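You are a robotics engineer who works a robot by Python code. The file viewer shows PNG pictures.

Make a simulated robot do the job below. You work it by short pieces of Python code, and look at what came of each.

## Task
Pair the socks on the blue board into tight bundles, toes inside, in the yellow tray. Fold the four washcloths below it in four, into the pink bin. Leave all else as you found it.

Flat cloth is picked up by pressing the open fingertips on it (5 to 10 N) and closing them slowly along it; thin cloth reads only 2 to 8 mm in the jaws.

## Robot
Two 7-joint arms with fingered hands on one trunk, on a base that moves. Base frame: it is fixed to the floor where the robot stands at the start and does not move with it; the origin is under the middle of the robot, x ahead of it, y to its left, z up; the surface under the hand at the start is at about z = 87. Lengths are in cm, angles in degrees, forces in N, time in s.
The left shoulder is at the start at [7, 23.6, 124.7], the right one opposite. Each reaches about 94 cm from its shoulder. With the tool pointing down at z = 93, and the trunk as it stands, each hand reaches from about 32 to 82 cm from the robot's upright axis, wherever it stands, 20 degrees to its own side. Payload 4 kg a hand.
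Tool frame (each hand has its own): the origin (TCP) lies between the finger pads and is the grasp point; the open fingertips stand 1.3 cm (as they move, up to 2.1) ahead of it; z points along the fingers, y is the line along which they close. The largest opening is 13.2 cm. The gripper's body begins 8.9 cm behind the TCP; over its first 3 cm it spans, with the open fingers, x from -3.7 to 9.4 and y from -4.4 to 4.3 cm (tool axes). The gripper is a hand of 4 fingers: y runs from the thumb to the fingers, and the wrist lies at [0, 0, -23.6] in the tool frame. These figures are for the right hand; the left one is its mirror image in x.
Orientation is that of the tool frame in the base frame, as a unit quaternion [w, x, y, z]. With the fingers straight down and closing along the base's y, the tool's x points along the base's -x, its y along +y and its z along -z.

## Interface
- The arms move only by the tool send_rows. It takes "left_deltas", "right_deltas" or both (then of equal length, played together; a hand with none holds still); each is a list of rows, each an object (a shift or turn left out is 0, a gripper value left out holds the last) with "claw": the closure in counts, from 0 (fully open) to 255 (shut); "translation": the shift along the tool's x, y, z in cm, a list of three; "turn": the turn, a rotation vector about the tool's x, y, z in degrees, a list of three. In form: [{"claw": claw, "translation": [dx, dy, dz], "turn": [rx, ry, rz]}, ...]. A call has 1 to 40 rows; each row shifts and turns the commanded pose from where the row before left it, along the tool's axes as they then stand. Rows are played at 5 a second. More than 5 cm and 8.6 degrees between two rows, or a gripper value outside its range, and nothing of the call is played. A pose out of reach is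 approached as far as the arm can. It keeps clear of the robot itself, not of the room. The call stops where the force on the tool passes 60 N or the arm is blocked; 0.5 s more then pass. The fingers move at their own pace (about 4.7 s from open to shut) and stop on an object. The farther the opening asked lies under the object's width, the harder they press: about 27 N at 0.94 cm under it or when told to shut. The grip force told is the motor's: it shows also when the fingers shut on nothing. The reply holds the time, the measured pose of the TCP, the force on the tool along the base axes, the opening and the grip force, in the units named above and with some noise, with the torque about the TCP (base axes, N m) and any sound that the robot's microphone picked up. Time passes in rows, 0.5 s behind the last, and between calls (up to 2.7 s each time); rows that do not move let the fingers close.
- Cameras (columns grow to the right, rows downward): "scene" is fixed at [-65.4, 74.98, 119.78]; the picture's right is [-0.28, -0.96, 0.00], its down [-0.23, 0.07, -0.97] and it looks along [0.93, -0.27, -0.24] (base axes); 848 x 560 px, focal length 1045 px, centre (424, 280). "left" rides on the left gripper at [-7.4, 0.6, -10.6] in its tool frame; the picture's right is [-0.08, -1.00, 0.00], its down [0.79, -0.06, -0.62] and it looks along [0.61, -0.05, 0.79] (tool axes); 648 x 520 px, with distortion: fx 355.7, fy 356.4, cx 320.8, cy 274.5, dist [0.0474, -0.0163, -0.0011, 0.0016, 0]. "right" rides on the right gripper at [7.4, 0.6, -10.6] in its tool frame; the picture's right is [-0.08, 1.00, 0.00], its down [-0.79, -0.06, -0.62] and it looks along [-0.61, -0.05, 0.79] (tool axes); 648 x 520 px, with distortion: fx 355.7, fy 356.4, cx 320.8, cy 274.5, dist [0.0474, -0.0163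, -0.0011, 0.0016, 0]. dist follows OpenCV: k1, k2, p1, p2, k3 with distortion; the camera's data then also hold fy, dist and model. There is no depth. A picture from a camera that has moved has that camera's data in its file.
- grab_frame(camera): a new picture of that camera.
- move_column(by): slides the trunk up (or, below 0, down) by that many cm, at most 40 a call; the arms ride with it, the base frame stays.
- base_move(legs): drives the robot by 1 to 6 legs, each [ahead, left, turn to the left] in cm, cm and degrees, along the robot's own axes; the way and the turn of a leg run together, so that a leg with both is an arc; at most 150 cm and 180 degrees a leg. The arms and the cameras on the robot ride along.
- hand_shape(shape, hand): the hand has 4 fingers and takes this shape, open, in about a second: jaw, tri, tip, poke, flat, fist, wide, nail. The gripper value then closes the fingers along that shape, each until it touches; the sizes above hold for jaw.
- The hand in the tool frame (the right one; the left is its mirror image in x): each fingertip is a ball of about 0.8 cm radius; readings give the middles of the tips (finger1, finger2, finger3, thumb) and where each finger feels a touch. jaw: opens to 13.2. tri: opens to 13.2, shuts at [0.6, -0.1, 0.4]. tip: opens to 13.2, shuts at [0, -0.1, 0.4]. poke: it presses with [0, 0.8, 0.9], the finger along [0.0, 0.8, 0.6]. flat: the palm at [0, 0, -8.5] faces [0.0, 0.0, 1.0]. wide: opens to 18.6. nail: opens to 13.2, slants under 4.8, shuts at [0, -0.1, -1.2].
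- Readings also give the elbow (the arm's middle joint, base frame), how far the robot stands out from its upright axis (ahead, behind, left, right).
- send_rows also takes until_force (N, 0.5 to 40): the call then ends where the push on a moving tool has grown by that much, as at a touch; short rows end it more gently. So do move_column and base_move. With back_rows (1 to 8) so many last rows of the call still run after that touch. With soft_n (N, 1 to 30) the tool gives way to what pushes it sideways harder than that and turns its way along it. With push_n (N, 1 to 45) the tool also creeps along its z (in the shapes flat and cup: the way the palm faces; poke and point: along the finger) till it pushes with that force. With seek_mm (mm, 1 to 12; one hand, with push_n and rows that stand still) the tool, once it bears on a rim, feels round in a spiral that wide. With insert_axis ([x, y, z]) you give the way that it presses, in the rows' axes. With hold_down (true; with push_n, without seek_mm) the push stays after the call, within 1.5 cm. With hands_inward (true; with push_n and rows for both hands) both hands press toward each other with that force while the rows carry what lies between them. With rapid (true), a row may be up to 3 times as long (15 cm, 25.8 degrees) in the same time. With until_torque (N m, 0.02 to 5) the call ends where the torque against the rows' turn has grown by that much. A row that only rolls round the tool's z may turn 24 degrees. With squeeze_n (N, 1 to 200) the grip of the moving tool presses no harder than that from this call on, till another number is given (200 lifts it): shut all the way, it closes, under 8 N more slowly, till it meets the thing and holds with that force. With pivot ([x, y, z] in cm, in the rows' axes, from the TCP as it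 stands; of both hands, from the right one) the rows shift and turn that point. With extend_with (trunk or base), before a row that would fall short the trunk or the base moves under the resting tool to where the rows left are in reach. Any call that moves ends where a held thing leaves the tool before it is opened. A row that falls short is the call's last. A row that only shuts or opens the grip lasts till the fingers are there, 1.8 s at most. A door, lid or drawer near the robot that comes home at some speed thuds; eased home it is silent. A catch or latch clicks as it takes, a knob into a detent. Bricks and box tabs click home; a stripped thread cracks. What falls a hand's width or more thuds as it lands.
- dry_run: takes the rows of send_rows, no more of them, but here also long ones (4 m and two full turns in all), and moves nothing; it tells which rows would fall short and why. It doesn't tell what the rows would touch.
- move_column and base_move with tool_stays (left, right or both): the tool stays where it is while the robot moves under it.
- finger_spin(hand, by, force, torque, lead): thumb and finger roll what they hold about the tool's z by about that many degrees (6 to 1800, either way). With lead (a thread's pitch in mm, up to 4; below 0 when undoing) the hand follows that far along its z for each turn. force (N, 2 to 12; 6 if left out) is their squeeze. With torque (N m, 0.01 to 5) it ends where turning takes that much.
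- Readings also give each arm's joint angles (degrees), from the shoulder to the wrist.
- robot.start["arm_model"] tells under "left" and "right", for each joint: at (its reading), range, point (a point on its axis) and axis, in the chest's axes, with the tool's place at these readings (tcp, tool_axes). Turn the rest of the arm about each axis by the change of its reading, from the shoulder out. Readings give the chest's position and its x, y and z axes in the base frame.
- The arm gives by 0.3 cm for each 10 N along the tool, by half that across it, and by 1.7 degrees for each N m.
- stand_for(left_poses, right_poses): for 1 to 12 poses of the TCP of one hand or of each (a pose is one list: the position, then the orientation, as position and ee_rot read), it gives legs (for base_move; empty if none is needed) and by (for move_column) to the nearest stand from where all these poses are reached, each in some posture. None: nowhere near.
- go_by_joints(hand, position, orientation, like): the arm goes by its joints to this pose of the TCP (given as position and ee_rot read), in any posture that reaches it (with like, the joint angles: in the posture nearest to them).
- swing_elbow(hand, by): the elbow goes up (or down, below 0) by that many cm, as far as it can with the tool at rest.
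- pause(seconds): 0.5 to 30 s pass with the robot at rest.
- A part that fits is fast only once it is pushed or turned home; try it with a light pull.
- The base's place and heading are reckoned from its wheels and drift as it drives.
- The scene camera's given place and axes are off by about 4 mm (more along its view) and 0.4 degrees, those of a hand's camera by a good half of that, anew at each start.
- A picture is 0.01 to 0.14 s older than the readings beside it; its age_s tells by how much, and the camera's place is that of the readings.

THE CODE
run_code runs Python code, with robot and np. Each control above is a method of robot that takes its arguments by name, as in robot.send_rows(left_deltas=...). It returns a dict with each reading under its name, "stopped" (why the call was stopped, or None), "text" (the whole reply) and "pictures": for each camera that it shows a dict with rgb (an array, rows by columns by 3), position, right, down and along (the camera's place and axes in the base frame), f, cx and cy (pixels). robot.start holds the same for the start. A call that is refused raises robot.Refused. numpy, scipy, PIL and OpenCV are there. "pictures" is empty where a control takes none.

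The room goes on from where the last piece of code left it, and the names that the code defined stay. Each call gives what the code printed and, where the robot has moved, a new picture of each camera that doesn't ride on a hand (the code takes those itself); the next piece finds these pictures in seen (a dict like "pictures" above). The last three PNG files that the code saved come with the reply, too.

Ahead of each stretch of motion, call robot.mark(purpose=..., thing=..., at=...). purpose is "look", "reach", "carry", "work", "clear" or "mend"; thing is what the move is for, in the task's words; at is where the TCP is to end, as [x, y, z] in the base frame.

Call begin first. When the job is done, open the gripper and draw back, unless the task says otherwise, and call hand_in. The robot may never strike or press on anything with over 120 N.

Request:
begin()

```text
The code runs in /workdir/runs/start0.
t: 0.0
left_position: [35.01, 43.64, 101.26]
left_ee_rot: [0.002, 0.0, 1.0, -0.004]
left_wrist_force: [0.0, 0.0, 0.0]
left_ft_torque: [0.0, 0.0, 0.0]
left_gripper_width: 13.18
left_grasp_force: 0.1
left_shape: jaw
left_fingertips: [[-2.32, 7.36, 0.49], [0.01, 7.44, 0.57], [2.32, 7.36, 0.55], [-0.08, -7.61, 0.39]]
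left_joint angles: [1.0, 128.4, -12.2, 131.3, -55.3, 21.7, -136.4]
left_elbow: [9.69, 51.2, 145.79]
right_position: [48.37, 6.54, 106.11]
right_ee_rot: [0.003, 0.001, 1.0, 0.001]
right_wrist_force: [0.0, 0.0, 0.0]
right_ft_torque: [0.0, 0.0, 0.0]
right_gripper_width: 13.18
right_grasp_force: 0.1
right_shape: jaw
right_fingertips: [[2.33, 7.41, 0.42], [0.0, 7.39, 0.49], [-2.28, 7.38, 0.56], [-0.02, -7.5, 0.37]]
right_joint angles: [124.1, -0.4, -110.1, 91.7, -68.3, 33.0, 92.7]
right_elbow: [36.31, -20.4, 143.31]
trunk travel left (down, up): [-72.6, 21.4]
robot x, y, heading: [0.09, 0.06, -0.1]
stands out: [53.0, 29.0, 60.0, 30.0]
chest position: [0.35, 0.24, 124.68]
chest axes: [[1.0, 0.0, -0.0028], [0.0, 1.0, -0.0019], [0.0028, 0.0019, 1.0]]
at 0 s; pictures: scene
```

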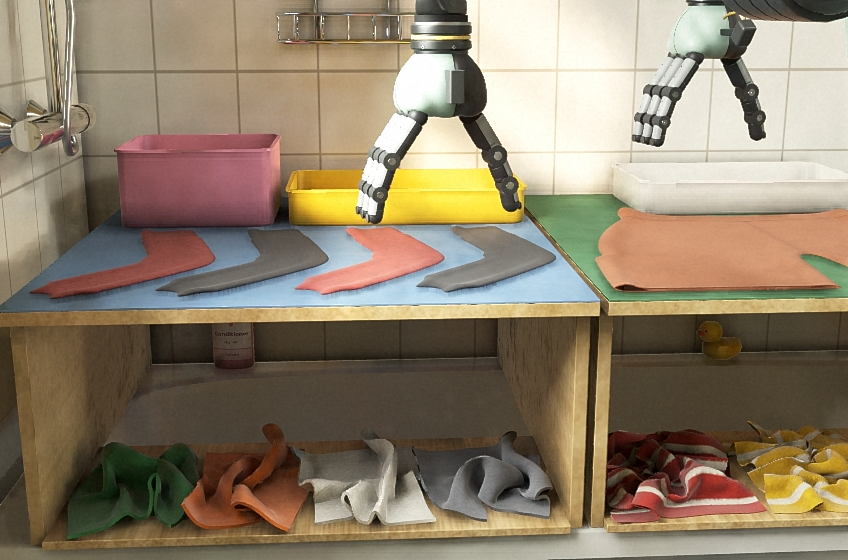

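```python
from PIL import Image
import json
print(robot.start.keys())
for k,v in robot.start.items():
    if k not in('pictures','text'): print(k, v)
def grab(c):
    r=robot.grab_frame(camera=c)
    return r['pictures'][c]
P={}
for c in ['scene','left','right']:
    P[c]=grab(c)
    print(c,{k:v for k,v in P[c].items() if k!='rgb'})
    im=Image.fromarray(P[c]['rgb'])
    im.resize((im.width*2,im.height*2),Image.LANCZOS).save(f'{c}0.png')
```

```text
dict_keys(['stopped', 'text', 't', 'left_position', 'left_ee_rot', 'left_wrist_force', 'left_ft_torque', 'left_gripper_width', 'left_grasp_force', 'left_shape', 'left_fingertips', 'left_joint angles', 'left_elbow', 'right_position', 'right_ee_rot', 'right_wrist_force', 'right_ft_torque', 'right_gripper_width', 'right_grasp_force', 'right_shape', 'right_fingertips', 'right_joint angles', 'right_elbow', 'trunk travel left (down, up)', 'robot x, y, heading', 'stands out', 'chest position', 'chest axes', 'pictures', 'arm_model'])
stopped None
t 0.0
left_position [35.01, 43.64, 101.26]
left_ee_rot [0.002, 0.0, 1.0, -0.004]
left_wrist_force [0.0, 0.0, 0.0]
left_ft_torque [0.0, 0.0, 0.0]
left_gripper_width 13.18
left_grasp_force 0.1
left_shape jaw
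left_fingertips [[-2.32, 7.36, 0.49], [0.01, 7.44, 0.57], [2.32, 7.36, 0.55], [-0.08, -7.61, 0.39]]
left_joint angles [1.0, 128.4, -12.2, 131.3, -55.3, 21.7, -136.4]
left_elbow [9.69, 51.2, 145.79]
right_position [48.37, 6.54, 106.11]
right_ee_rot [0.003, 0.001, 1.0, 0.001]
right_wrist_force [0.0, 0.0, 0.0]
right_ft_torque [0.0, 0.0, 0.0]
right_gripper_width 13.18
right_grasp_force 0.1
right_shape jaw
right_fingertips [[2.33, 7.41, 0.42], [0.0, 7.39, 0.49], [-2.28, 7.38, 0.56], [-0.02, -7.5, 0.37]]
right_joint angles [124.1, -0.4, -110.1, 91.7, -68.3, 33.0, 92.7]
right_elbow [36.31, -20.4, 143.31]
trunk travel left (down, up) [-72.6, 21.4]
robot x, y, heading [0.09, 0.06, -0.1]
stands out [53.0, 29.0, 60.0, 30.0]
chest position [0.35, 0.24, 124.68]
chest axes [[1.0, 0.0, -0.0028], [0.0, 1.0, -0.0019], [0.0028, 0.0019, 1.0]]
arm_model {'left': {'at': [1.04, 128.4, -12.17, 131.3, -55.33, 21.72, -136.35], 'range': [[-66.0, 170.0], [-23.0, 147.0], [-147.0, 147.0], [2.0, 144.0], [-84.0, 84.0], [-115.0, 115.0], [-172.0, 172.0]], 'point': [[6.65, 15.99, 0.08], [6.65, 23.31, 0.09], [6.52, 31.47, 6.58], [9.28, 50.9, 21.26], [32.16, 41.31, 7.88], [34.24, 43.38, 0.6], [34.29, 43.35, -4.9]], 'axis': [[0.0, -1.0, -0.0019], [0.9998, 0.0, 0.021], [0.013, -0.7825, -0.6225], [-0.1946, 0.6087, -0.7692], [-0.6375, -0.6744, -0.3724], [-0.7238, 0.6899, -0.0104], [-0.0094, 0.0053, 0.9999]], 'slides': [False, False, False, False, False, False, False], 'tcp': [34.46, 43.25, -23.03], 'tool_axes': [[-1.0, -0.0004, -0.0094], [-0.0003, 1.0, -0.0053], [0.0094, -0.0053, -0.9999]]}, 'right': {'at': [124.11, -0.41, -110.14, 91.69, -68.29, 32.95, 92.66], 'range': [[-66.0, 170.0], [-23.0, 147.0], [-147.0, 147.0], [2.0, 144.0], [-84.0, 84.0], [-115.0, 115.0], [-172.0, 172.0]], 'point': [[6.65, -16.47, 0.01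], [6.65, -23.79, 0.0], [15.26, -23.73, 5.87], [35.95, -20.63, 18.66], [43.15, 5.78, 11.92], [47.49, 6.0, 5.39], [47.56, 6.03, -0.11]], 'axis': [[0.0, -1.0, -0.0019], [0.5632, 0.0016, -0.8263], [0.8263, 0.006, 0.5632], [-0.5308, 0.3427, 0.7751], [0.8315, 0.0337, 0.5545], [-0.044, 0.999, 0.0053], [0.0123, 0.0058, -0.9999]], 'slides': [False, False, False, False, False, False, False], 'tcp': [47.79, 6.14, -18.25], 'tool_axes': [[-0.9999, 0.0024, -0.0123], [0.0023, 1.0, 0.0058], [0.0123, 0.0058, -0.9999]]}}
scene {'position': array([-65.4 ,  74.98, 119.78]), 'right': array([-0.2778, -0.9606,  0.    ]), 'down': array([-0.2312,  0.0669, -0.9706]), 'along': array([ 0.9324, -0.2696, -0.2407]), 'f': 1045.0, 'cx': 424.0, 'cy': 280.0, 'age_s': 0.05}
left {'position': array([ 42.4 ,  44.33, 111.91]), 'right': array([ 0.0783, -0.9969,  0.0087]), 'down': array([-0.7878, -0.0566,  0.6134]), 'along': array([-0.611 , -0.0549, -0.7898]), 'f': 355.7, 'cx': 320.8, 'cy': 274.5, 'fy': 356.4, 'dist': array([ 0.0474, -0.0163, -0.0011,  0.0016,  0.    ]), 'model': 'radial', 'age_s': 0.033}
right {'position': array([ 40.97,   7.07, 116.65]), 'right': array([0.0796, 0.9968, 0.0033]), 'down': array([ 0.7799, -0.0644,  0.6226]), 'along': array([ 0.6209, -0.047 , -0.7825]), 'f': 355.7, 'cx': 320.8, 'cy': 274.5, 'fy': 356.4, 'dist': array([ 0.0474, -0.0163, -0.0011,  0.0016,  0.    ]), 'model': 'radial', 'age_s': 0.039}
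at 0 s; pictures: scene0.png, left0.png, right0.png
```

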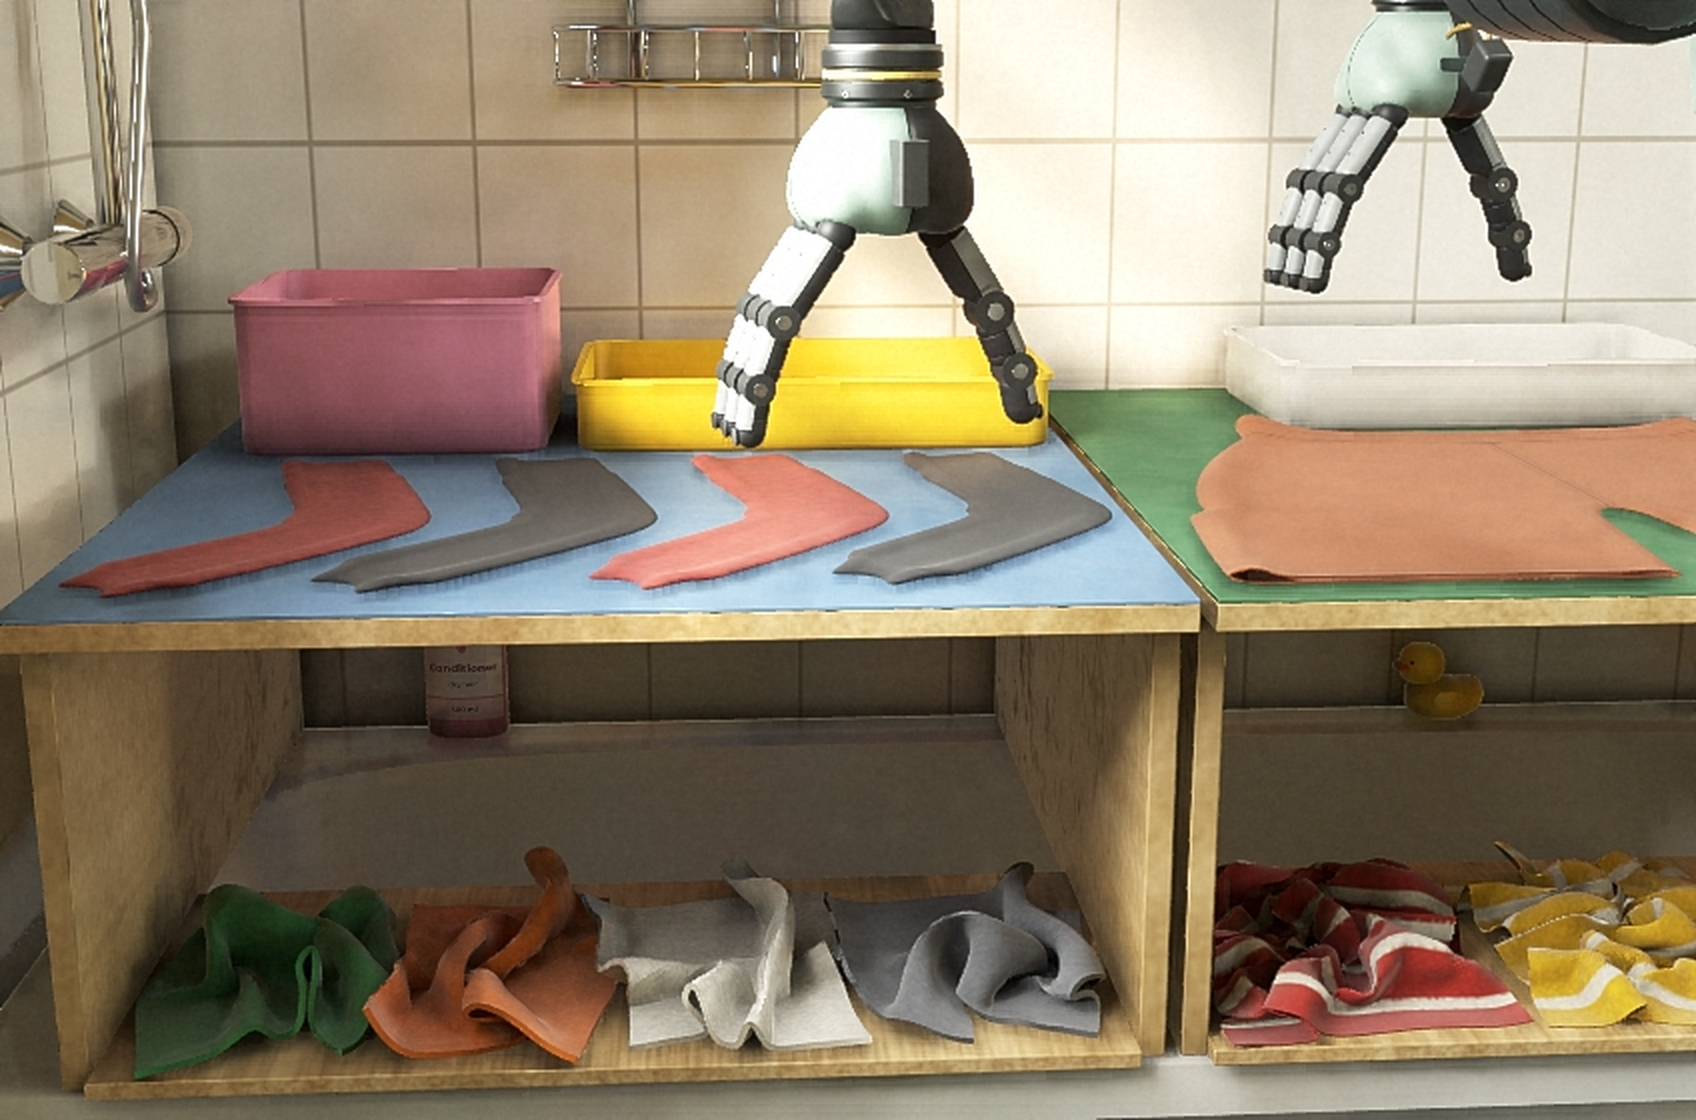

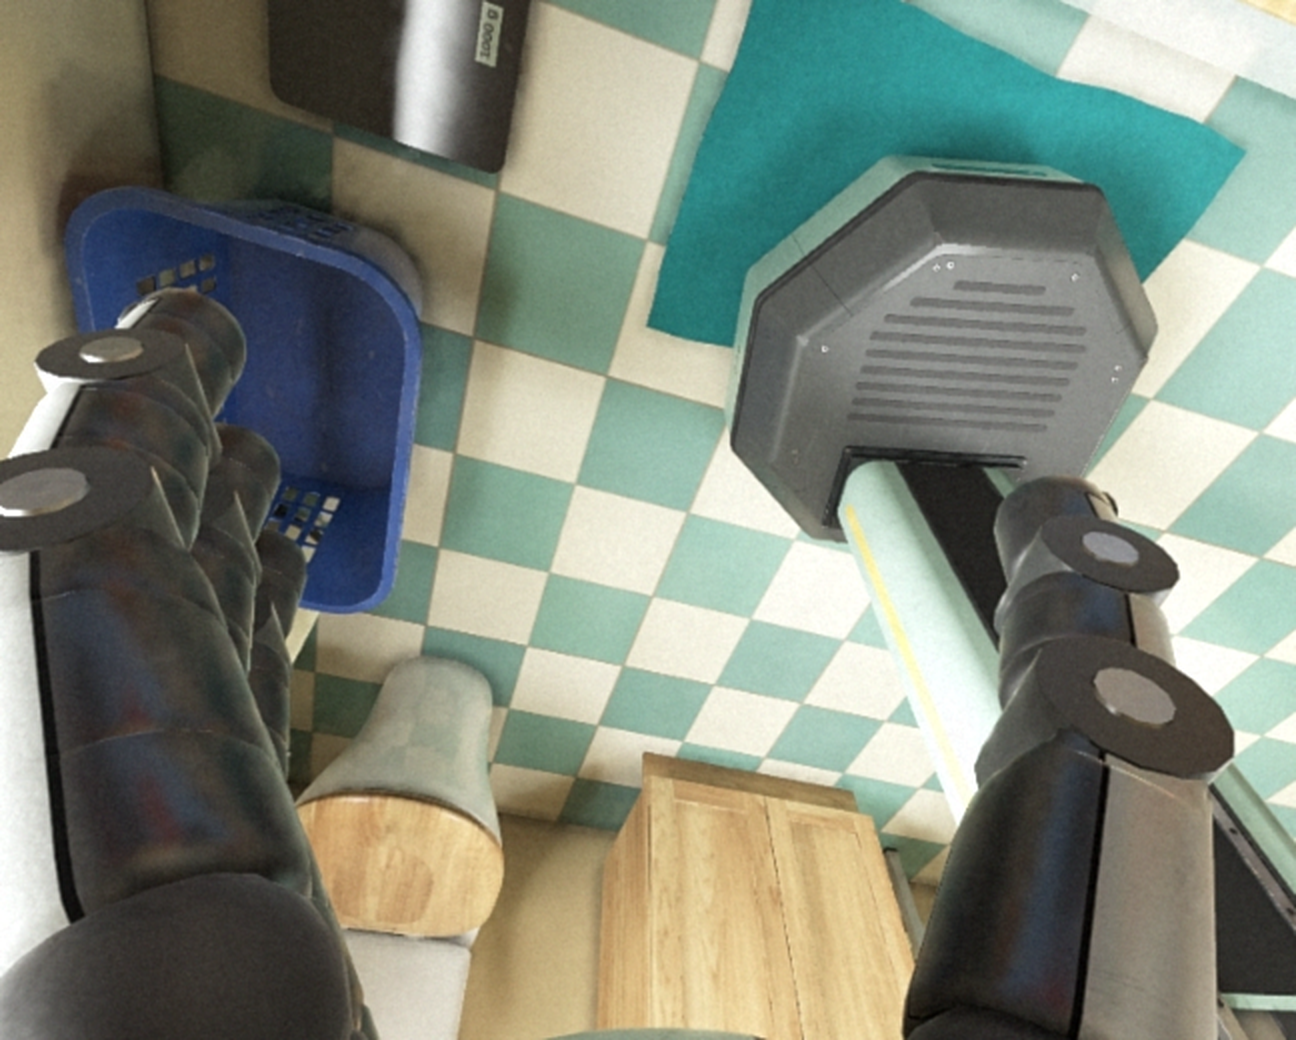

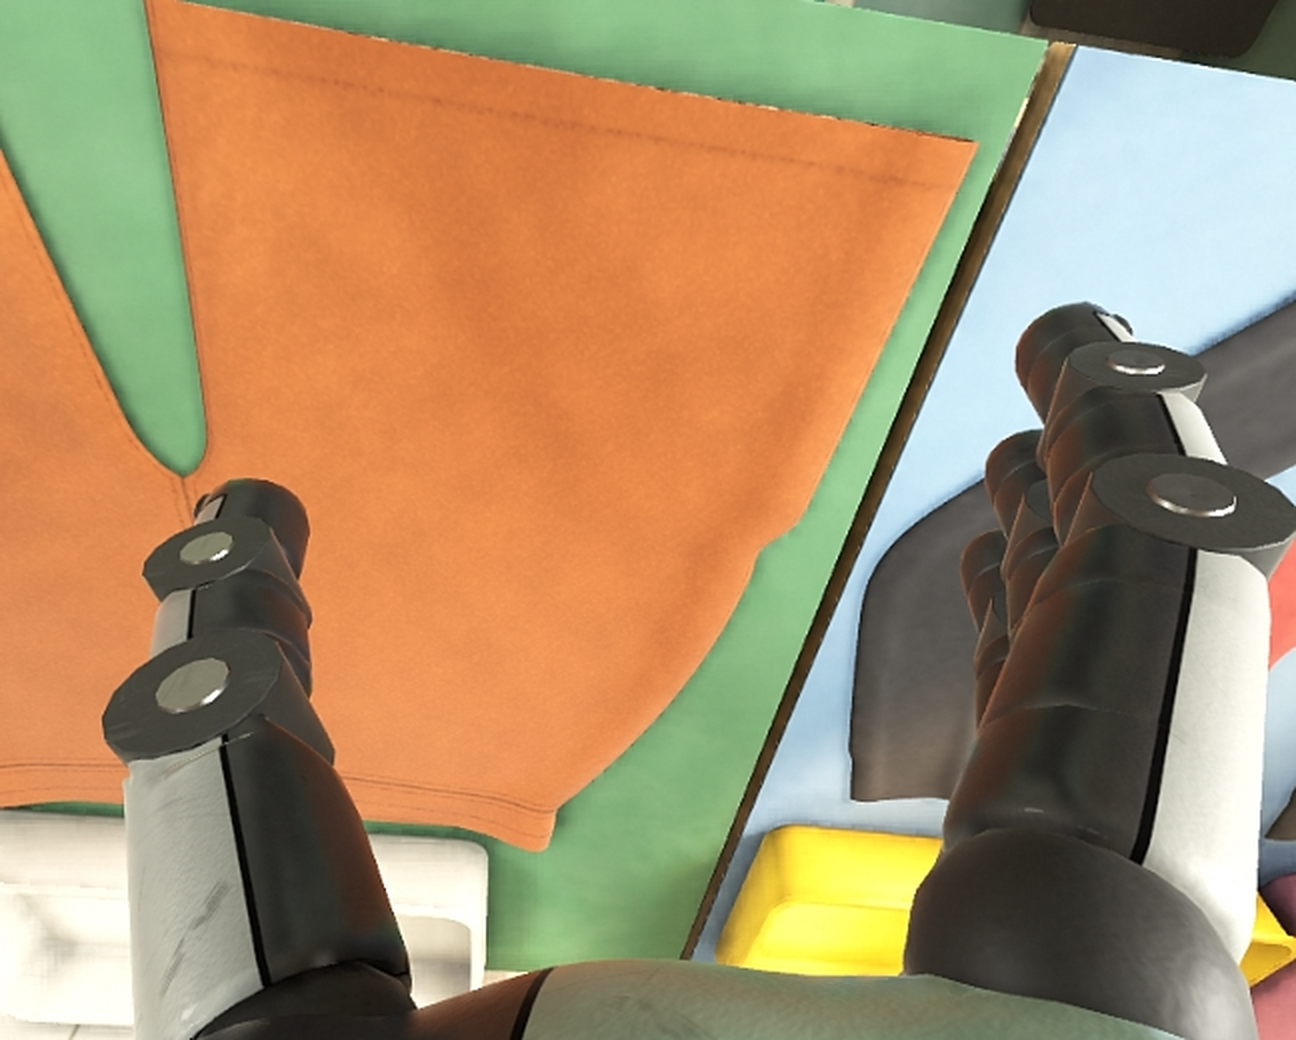

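```python
import cv2, time
from scipy.spatial.transform import Rotation as Rot, Slerp
np.set_printoptions(precision=2,suppress=True,linewidth=160)
def Kof(p): return np.array([[p['f'],0,p['cx']],[0,p.get('fy',p['f']),p['cy']],[0,0,1.]])
def Rof(p):
    M=np.array([p['right'],p['down'],p['along']]).T
    u,s,vt=np.linalg.svd(M); return u@vt
def ray(p,uv):
    uv=np.array(uv,float).reshape(-1,1,2)
    d=p.get('dist',None)
    n=cv2.undistortPoints(uv,Kof(p),None if d is None else np.array(d,float)).reshape(-1,2)
    v=np.c_[n,np.ones(len(n))]@Rof(p).T
    return v/np.linalg.norm(v,axis=1,keepdims=True)
def bp(p,uv,z=87.,axis=2):
    v=ray(p,uv); o=np.array(p['position'])
    t=(z-o[axis])/v[:,axis]
    r=o+v*t[:,None]
    return r[0] if np.ndim(uv)==1 else r
def proj(p,X):
    X=np.array(X,float); one=X.ndim==1; X=X.reshape(-1,3)
    c=(X-np.array(p['position']))@Rof(p)
    d=p.get('dist',None)
    uv,_=cv2.projectPoints(c,np.zeros(3),np.zeros(3),Kof(p),np.zeros(5) if d is None else np.array(d,float))
    uv=uv.reshape(-1,2)
    return uv[0] if one else uv
def tri(obs):
    A=np.zeros((3,3));b=np.zeros(3);L=[]
    for p,uv in obs:
        v=ray(p,uv)[0];o=np.array(p['position']);M=np.eye(3)-np.outer(v,v);A+=M;b+=M@o;L.append((M,o))
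    X=np.linalg.solve(A,b)
    return X,[float(np.linalg.norm(M@(X-o))) for M,o in L]
def topview(p,x0,x1,y0,y1,z=87.,s=12,grid=5):
    # picture: up = +x, left = +y
    xs=np.arange(x1,x0,-1/s); ys=np.arange(y1,y0,-1/s)
    YY,XX=np.meshgrid(ys,xs)
    W=np.stack([XX,YY,np.full_like(XX,z)],-1).reshape(-1,3)
    c=(W-np.array(p['position']))@Rof(p)
    zz=np.maximum(c[:,2],1e-3); a=c[:,0]/zz; b=c[:,1]/zz
    bad=(c[:,2]<0.1)|(a*a+b*b>2.2)
    d=p.get('dist',None)
    if d is not None:
        r2=a*a+b*b; k=1+d[0]*r2+d[1]*r2*r2
        a,b=a*k+2*d[2]*a*b+d[3]*(r2+2*a*a), b*k+d[2]*(r2+2*b*b)+2*d[3]*a*b
    K=Kof(p); u=a*K[0,0]+K[0,2]; v=b*K[1,1]+K[1,2]; u[bad]=-10
    im=cv2.remap(np.ascontiguousarray(p['rgb']),u.reshape(XX.shape).astype(np.float32),v.reshape(XX.shape).astype(np.float32),cv2.INTER_CUBIC)
    if grid:
        ov=im.copy()
        for x in range(int(np.ceil(x0/grid))*grid,int(x1)+1,grid):
            r=int(round((x1-x)*s)); cv2.line(ov,(0,r),(im.shape[1],r),(255,255,255),1)
        for y in range(int(np.ceil(y0/grid))*grid,int(y1)+1,grid):
            r=int(round((y1-y)*s)); cv2.line(ov,(r,0),(r,im.shape[0]),(255,255,255),1)
        im=cv2.addWeighted(ov,0.3,im,0.7,0)
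        for x in range(int(np.ceil(x0/grid))*grid,int(x1)+1,grid):
            r=int(round((x1-x)*s)); cv2.putText(im,str(x),(2,r-2),0,0.45,(0,0,0),3); cv2.putText(im,str(x),(2,r-2),0,0.45,(255,255,0),1)
        for y in range(int(np.ceil(y0/grid))*grid,int(y1)+1,grid):
            r=int(round((y1-y)*s)); cv2.putText(im,str(y),(r+2,14),0,0.45,(0,0,0),3); cv2.putText(im,str(y),(r+2,14),0,0.45,(0,255,255),1)
    return im
def save(im,name): Image.fromarray(im).save(name)
def crop(p,u0,v0,u1,v1,k=4,gamma=1.0):
    im=p['rgb'][v0:v1,u0:u1]
    if gamma!=1: im=(255*(im/255.)**gamma).astype(np.uint8)
    return cv2.resize(im,None,fx=k,fy=k,interpolation=cv2.INTER_CUBIC)
S=P['scene'];Rr=P['right']
print('board corner',tri([(S,(599,301)),(Rr,(538,22.5))]))
print('shorts corner',tri([(S,(612,289)),(Rr,(488,71))]))
print('sock cuff',tri([(S,(496,226)),(Rr,(425.5,400))]))
print('green corner',tri([(S,(608,300)),(Rr,(523,20))]))
for n,uv in dict(bl=(0,312),br=(599,301),blf=(121,210),brf=(524,205),pinkFL=(122,226),pinkFR=(273,225),yFL=(290,225),yFR=(523,222)).items(): print(n,bp(S,uv,87))
save(topview(S,25,95,5,95,87,s=14),'top.png')
save(topview(Rr,25,95,-20,50,87,s=12),'topr.png')
save(crop(S,20,400,600,560,3,0.7),'shelf.png')
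```

```text
board corner (array([44.29, 21.43, 87.32]), [0.1265205024381933, 0.12652050243819443])
shorts corner (array([46.72, 18.55, 87.98]), [0.1564490308106459, 0.15644903081062644])
sock cuff (array([88.03, 18.54, 87.95]), [0.27573180128200236, 0.27573180128200353])
green corner (array([44.05, 20.37, 87.42]), [0.13275298853749273, 0.13275298853749243])
bl [60.44 89.79 87.  ]
br [45.62 20.92 87.  ]
blf [126.51  75.81  87.  ]
brf [111.39   4.77  87.  ]
pinkFL [110.88  75.76  87.  ]
pinkFR [104.84  51.76  87.  ]
yFL [104.06  49.05  87.  ]
yFR [95.83 11.05 87.  ]
at 0 s; pictures: top.png, topr.png, shelf.png
```

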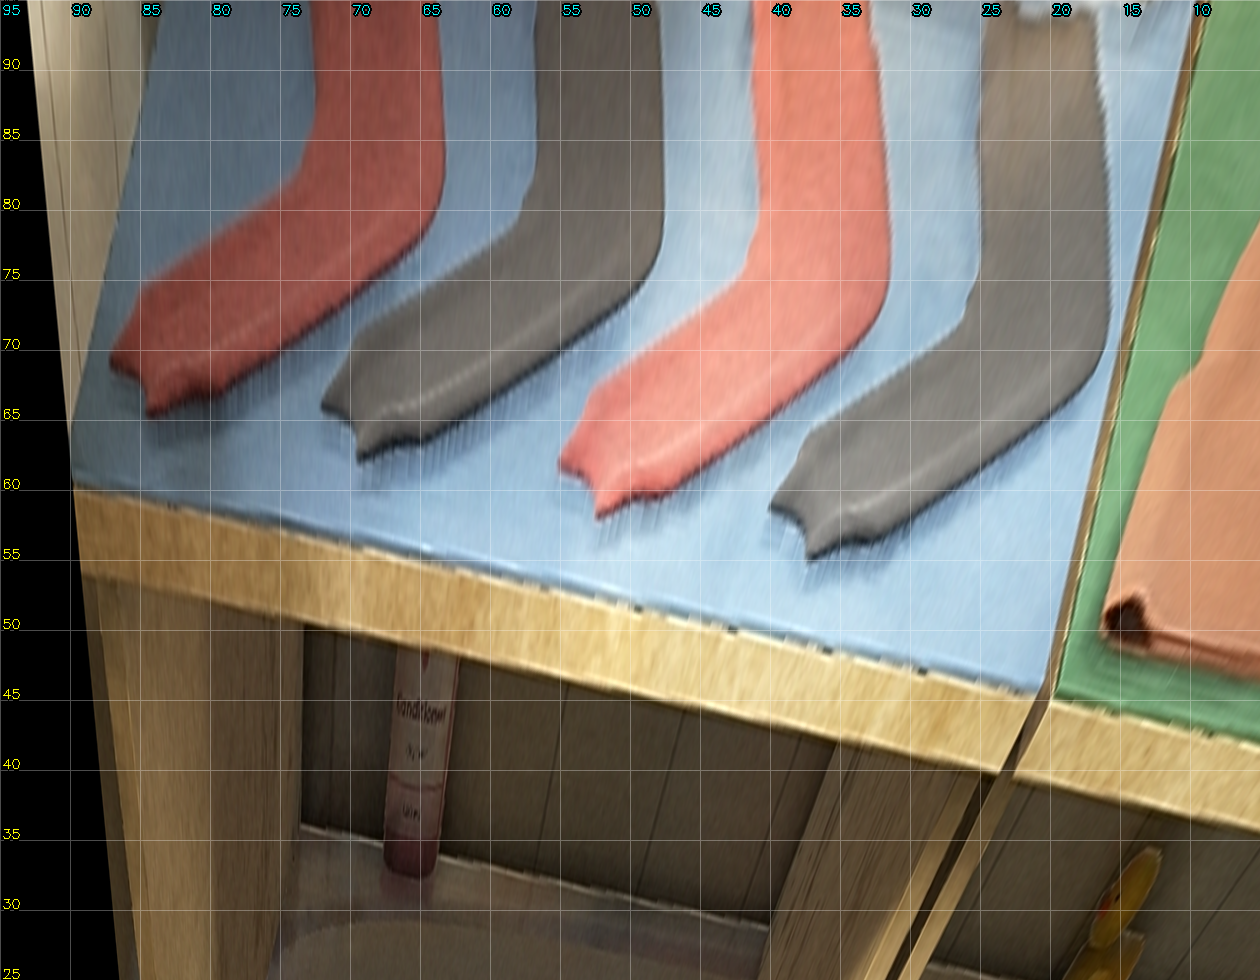

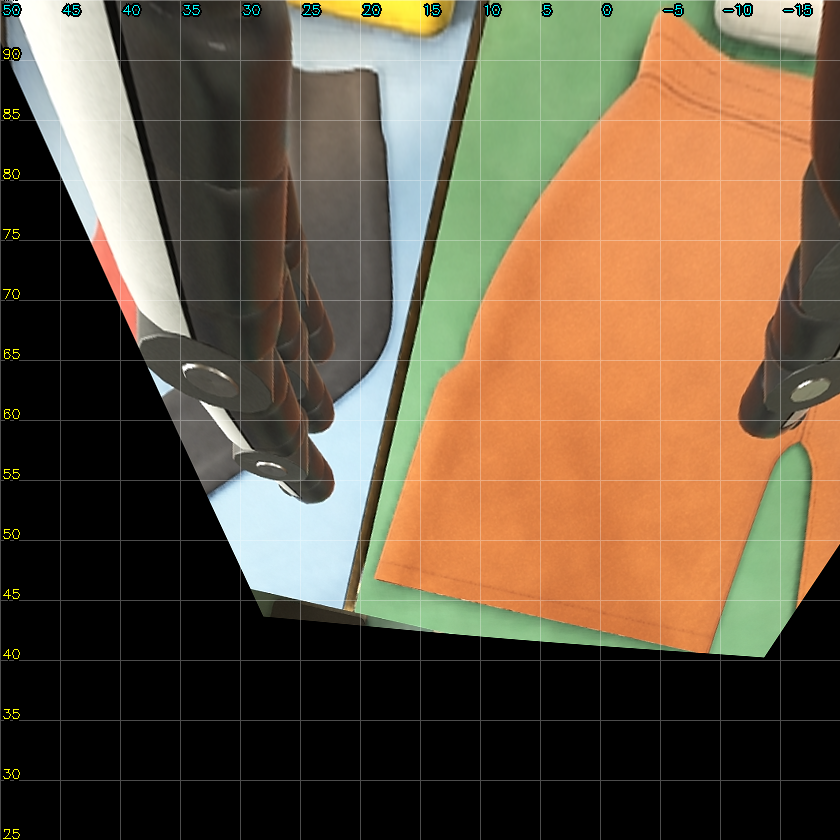

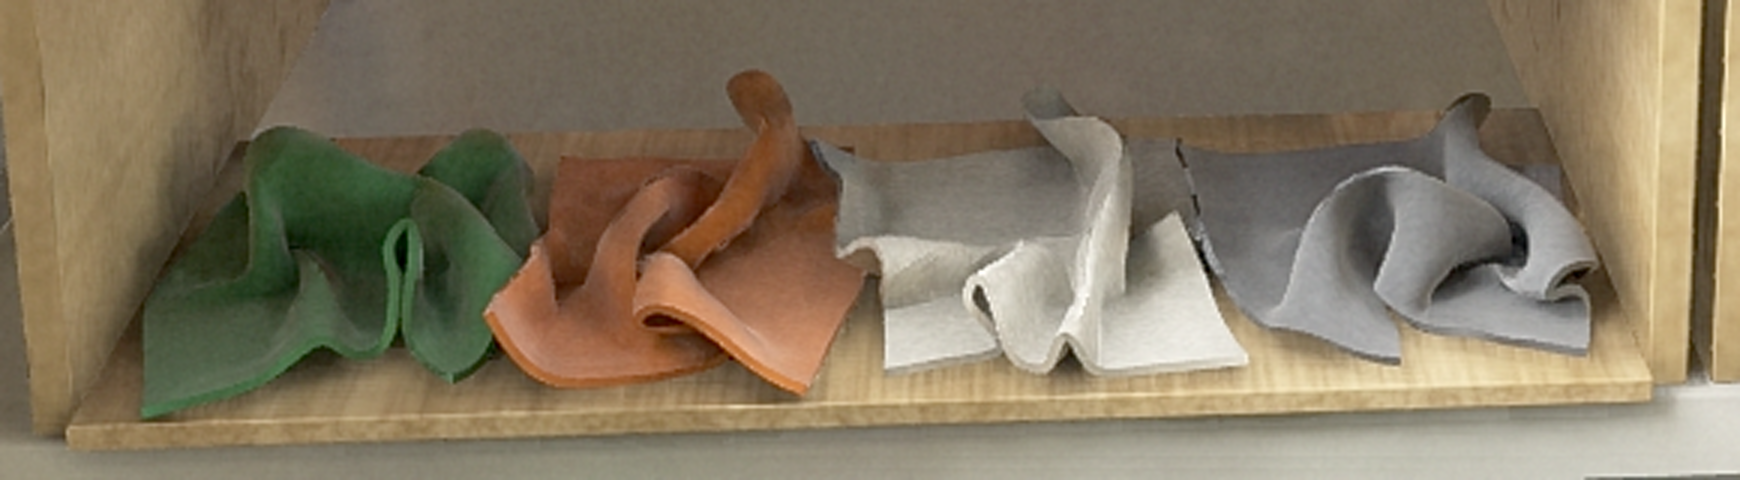

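```python
save(topview(P['left'],-90,80,-70,130,0,s=6,grid=10),'floor.png')
ZB=87.3
for n,uv in dict(bl=(0,312),br=(599,301),blf=(121,210),brf=(524,203),pinkFL=(122,226),pinkFR=(273,225),yFL=(290,225),yFR=(523,222)).items(): print(n,bp(S,uv,ZB))
for z in (56,58,60,62,64):
    print(z,[bp(S,uv,z) for uv in [(43,543),(570,526),(103,448),(533,436)]])
save(crop(S,0,180,610,330,3),'socks.png')
```

```text
bl [59.28 89.66 87.3 ]
br [44.6  21.41 87.3 ]
blf [124.75  75.8   87.3 ]
brf [111.78   4.62  87.3 ]
pinkFL [109.27  75.75  87.3 ]
pinkFR [103.28  51.97  87.3 ]
yFL [102.51  49.29  87.3 ]
yFR [94.36 11.64 87.3 ]
56 [array([62.89, 87.8 , 56.  ]), array([48.67, 22.22, 56.  ]), array([92.24, 80.8 , 56.  ]), array([78.33, 15.46, 56.  ])]
58 [array([58.87, 87.39, 58.  ]), array([45.1 , 23.88, 58.  ]), array([87.3 , 80.62, 58.  ]), array([73.82, 17.33, 58.  ])]
60 [array([54.85, 86.99, 60.  ]), array([41.52, 25.53, 60.  ]), array([82.35, 80.44, 60.  ]), array([69.31, 19.19, 60.  ])]
62 [array([50.82, 86.59, 62.  ]), array([37.94, 27.19, 62.  ]), array([77.41, 80.25, 62.  ]), array([64.8 , 21.06, 62.  ])]
64 [array([46.8 , 86.19, 64.  ]), array([34.37, 28.84, 64.  ]), array([72.47, 80.07, 64.  ]), array([60.3 , 22.93, 64.  ])]
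at 0 s; pictures: floor.png, socks.png
```

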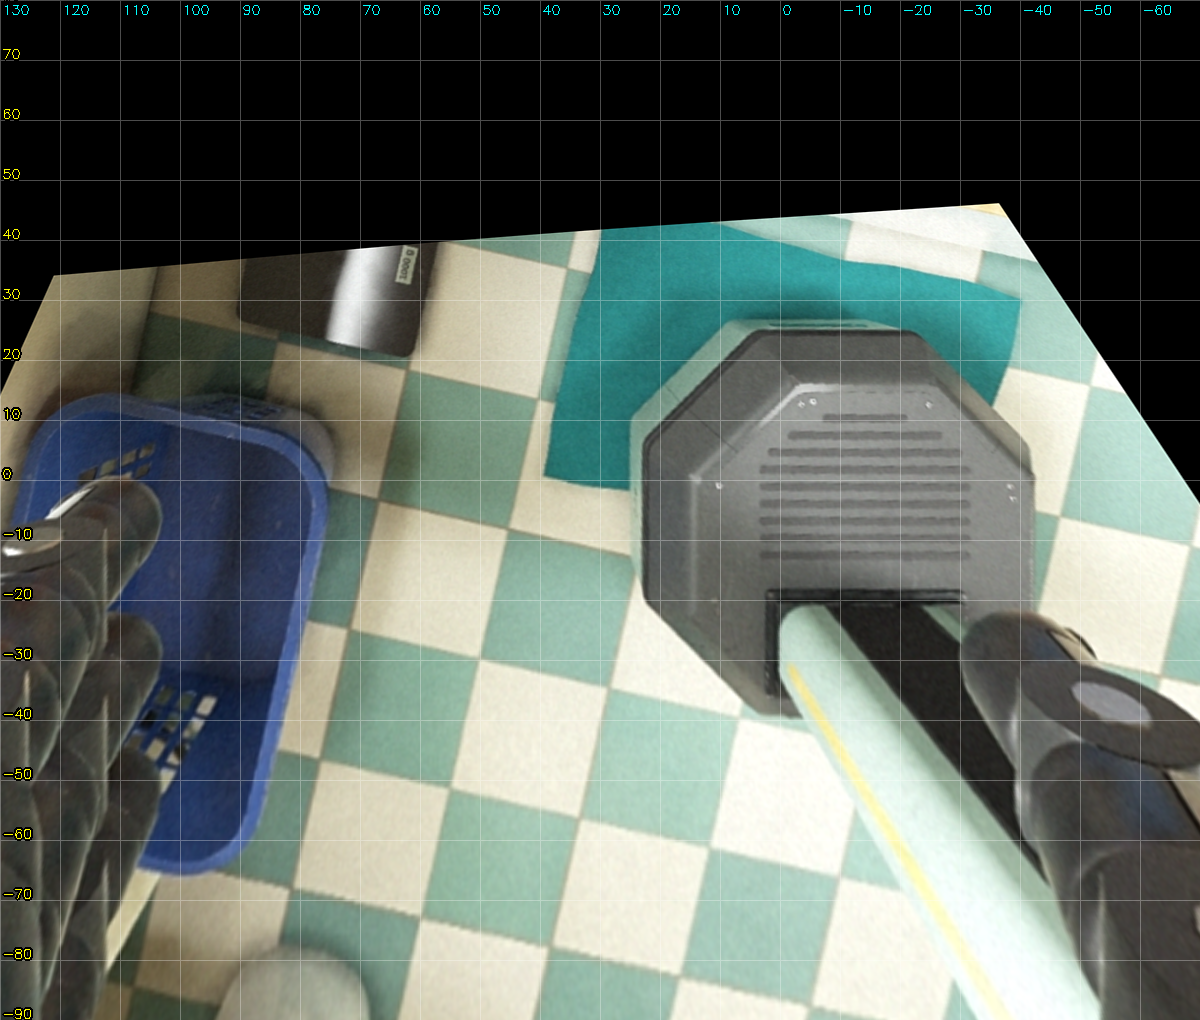

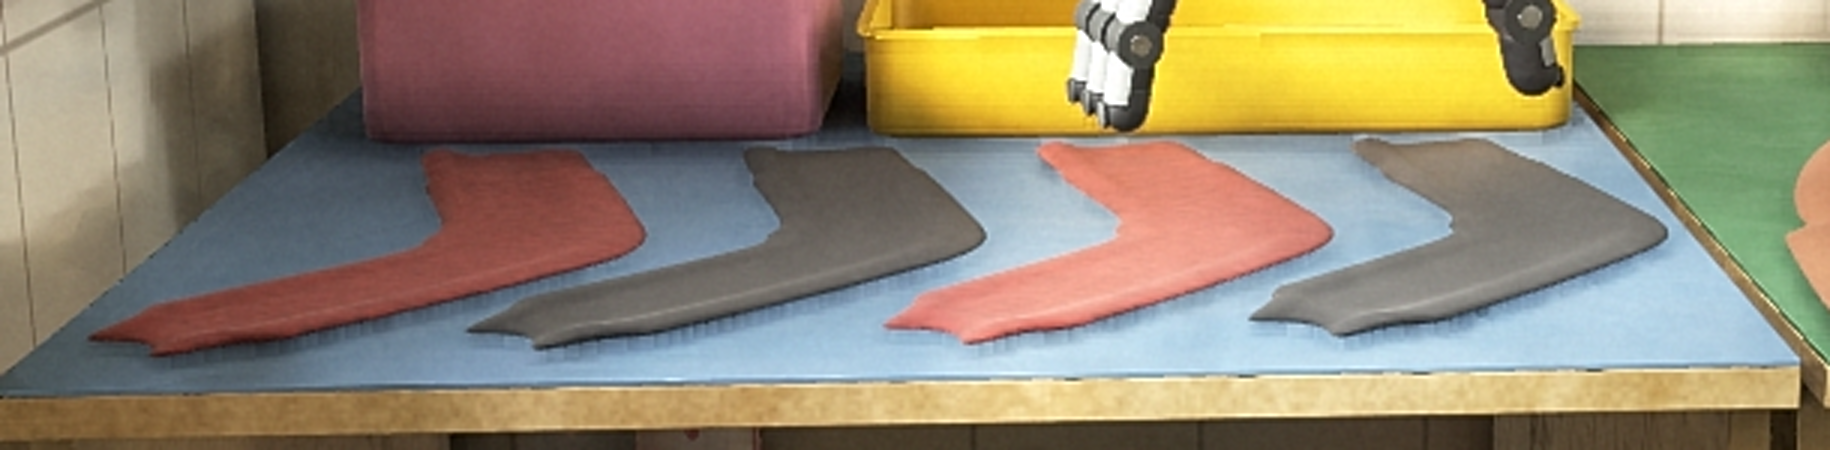

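```python
TH=np.radians(-12.1)
RB=Rot.from_euler('z',TH).as_matrix()   # board-frame -> base frame
OFF=np.zeros(3)
def toB(X): return (np.array(X,float)-OFF)@RB
def toW(X): return np.array(X,float)@RB.T+OFF
def camB(p):
    q=dict(p); q['position']=toB(p['position'])
    for k in('right','down','along'): q[k]=np.array(p[k])@RB
    return q
SB=camB(S);LB=camB(P['left']);RBc=camB(P['right'])
print('scene',SB['position'],SB['along'])
for z in (0,2.5):
    print('scale',z,bp(LB,[(250,86),(137,48),(266,3)],z),bp(RBc,[(517,12),(628,28)],z))
print('basket bottom',bp(LB,[(210,140),(190,112)],0),'rim',bp(LB,[(208,160),(190,300),(40,95)],28))
print('board',bp(SB,[(0,312),(599,301),(121,210)],87.3))
print('pink',bp(SB,[(122,226),(273,225)],87.3),'yellow',bp(SB,[(290,225),(523,222)],87.3),bp(RBc,[(385,415)],87.3))
print('pink rim',bp(SB,[(114,150),(271,148)],89,axis=0),'far',bp(SB,[(140,135),(281,134)],106,axis=0))
print('yellow rim',bp(SB,[(286,190),(527,186)],89,axis=0),'far',bp(SB,[(292,170),(512,168)],106,axis=0))
print('shelf front',bp(SB,[(43,543),(570,526)],39.5,axis=0),'underside',bp(SB,[(5,326),(598,315)],39.1,axis=0),'walls',bp(SB,[(24,335),(577,325)],41,axis=0))
print('tap',bp(SB,[(25,135),(85,115),(72,148)],100,axis=1))
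save(topview(SB,35,112,25,105,88,s=12),'top.png')
fl=topview(LB,-70,60,-30,120,0,s=6,grid=10); fr=topview(RBc,-70,60,-30,120,0,s=6,grid=10)
m=fl.sum(2)<240; m[:100]=m[:100]; fl2=np.maximum(fl,0); 
save(np.vstack([fr[:300],fl]),'floor.png')

AM=robot.start['arm_model']
def rodr(a,t):
    K=np.array([[0,-a[2],a[1]],[a[2],0,-a[0]],[-a[1],a[0],0]]); return np.eye(3)+np.sin(t)*K+(1-np.cos(t))*K@K
def fk(h,q):
    m=AM[h];R=np.eye(3);t=np.zeros(3);pts=[];axs=[]
    for i in range(7):
        a=np.array(m['axis'][i]);a=a/np.linalg.norm(a);p=np.array(m['point'][i])
        pts.append(R@p+t);axs.append(R@a)
        Ri=rodr(a,np.radians(q[i]-m['at'][i]))
        t=R@(p-Ri@p)+t;R=R@Ri
    return R@np.array(m['tcp'])+t,R@np.array(m['tool_axes']).T,np.array(pts),np.array(axs)
from scipy.optimize import least_squares
def ik(h,p,Rt,q0,w=0.002,margin=3):
    lo=np.array(AM[h]['range'])[:,0]+margin;hi=np.array(AM[h]['range'])[:,1]-margin
    q0=np.clip(q0,lo+.01,hi-.01)
    def f(q):
        a,R,_,_=fk(h,q); return np.r_[a-p,30*Rot.from_matrix(R@Rt.T).as_rotvec(),w*(q-q0)]
    def J(q):
        a,R,pts,axs=fk(h,q); k=np.pi/180
        return np.vstack([np.cross(axs,a-pts).T*k,30*axs.T*k,w*np.eye(7)])
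    r=least_squares(f,q0,jac=J,bounds=(lo,hi),max_nfev=60)
    return r.x,np.linalg.norm(r.fun[:6])
for h in('left','right'):
    print(h,fk(h,np.zeros(7)+[0,0,0,2,0,0,0])[2],fk(h,np.zeros(7)+[0,0,0,2,0,0,0])[3],fk(h,np.zeros(7)+[0,0,0,2,0,0,0])[1])
```

```text
scene [-79.66  59.61 119.78] [ 0.97 -0.07 -0.24]
scale 0 [[ 7.33 64.5   0.  ]
 [ 7.4  94.14  0.  ]
 [26.34 63.67  0.  ]] [[37.91 67.08  0.  ]
 [37.72 97.67  0.  ]]
scale 2.5 [[ 7.88 64.23  2.5 ]
 [ 7.95 93.2   2.5 ]
 [26.47 63.41  2.5 ]] [[37.93 65.98  2.5 ]
 [37.74 95.9   2.5 ]]
basket bottom [[-10.66  73.76   0.  ]
 [ -4.37  80.03   0.  ]] rim [[ -4.73  68.38  28.  ]
 [-51.23  69.42  28.  ]
 [ -1.08 103.05  28.  ]]
board [[ 39.17 100.09  87.3 ]
 [ 39.12  30.28  87.3 ]
 [106.09 100.27  87.3 ]]
pink [[90.96 96.98 87.3 ]
 [90.1  72.46 87.3 ]] yellow [[89.9  69.68 87.3 ]
 [89.82 31.16 87.3 ]] [[87.5 31.9 87.3]]
pink rim [[ 89.    96.95  99.93]
 [ 89.    72.27 100.04]] far [[106.    96.09 100.5 ]
 [106.    71.71 100.49]]
yellow rim [[89.   70.1  93.23]
 [89.   30.77 93.46]] far [[106.    69.98  94.12]
 [106.    30.67  94.1 ]]
shelf front [[39.5  97.88 57.87]
 [39.5  32.71 57.79]] underside [[39.1  99.67 85.64]
 [39.1  30.34 85.57]] walls [[41.   98.24 83.95]
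 [41.   32.42 83.81]]
tap [[ 54.19 100.   105.98]
 [ 84.78 100.   105.81]
 [ 75.75 100.   101.83]]
left [[  6.65  15.99   0.08]
 [  6.65  23.31   0.09]
 [  6.69  23.33 -10.34]
 [  9.89  23.38 -34.63]
 [  7.82  23.43 -62.74]
 [  8.1   23.45 -70.59]
 [  8.31  23.46 -76.08]] [[ 0.   -1.   -0.  ]
 [ 1.    0.    0.  ]
 [-0.   -0.    1.  ]
 [ 0.   -1.   -0.  ]
 [ 1.    0.    0.04]
 [ 0.   -1.   -0.  ]
 [-0.04 -0.    1.  ]] [[-0.    1.    0.04]
 [ 1.    0.    0.  ]
 [ 0.    0.04 -1.  ]]
right [[  6.65 -16.47   0.01]
 [  6.65 -23.79  -0.01]
 [  6.68 -23.77 -10.43]
 [  9.9  -23.72 -34.74]
 [  7.83 -23.68 -62.85]
 [  8.13 -23.66 -70.69]
 [  8.33 -23.64 -76.18]] [[ 0.   -1.   -0.  ]
 [-1.    0.   -0.  ]
 [ 0.    0.   -1.  ]
 [-0.   -1.   -0.  ]
 [-1.    0.   -0.04]
 [-0.   -1.   -0.  ]
 [ 0.04  0.   -1.  ]] [[ 0.    1.    0.04]
 [ 1.   -0.    0.  ]
 [ 0.    0.04 -1.  ]]
at 0 s; pictures: top.png, floor.png
```

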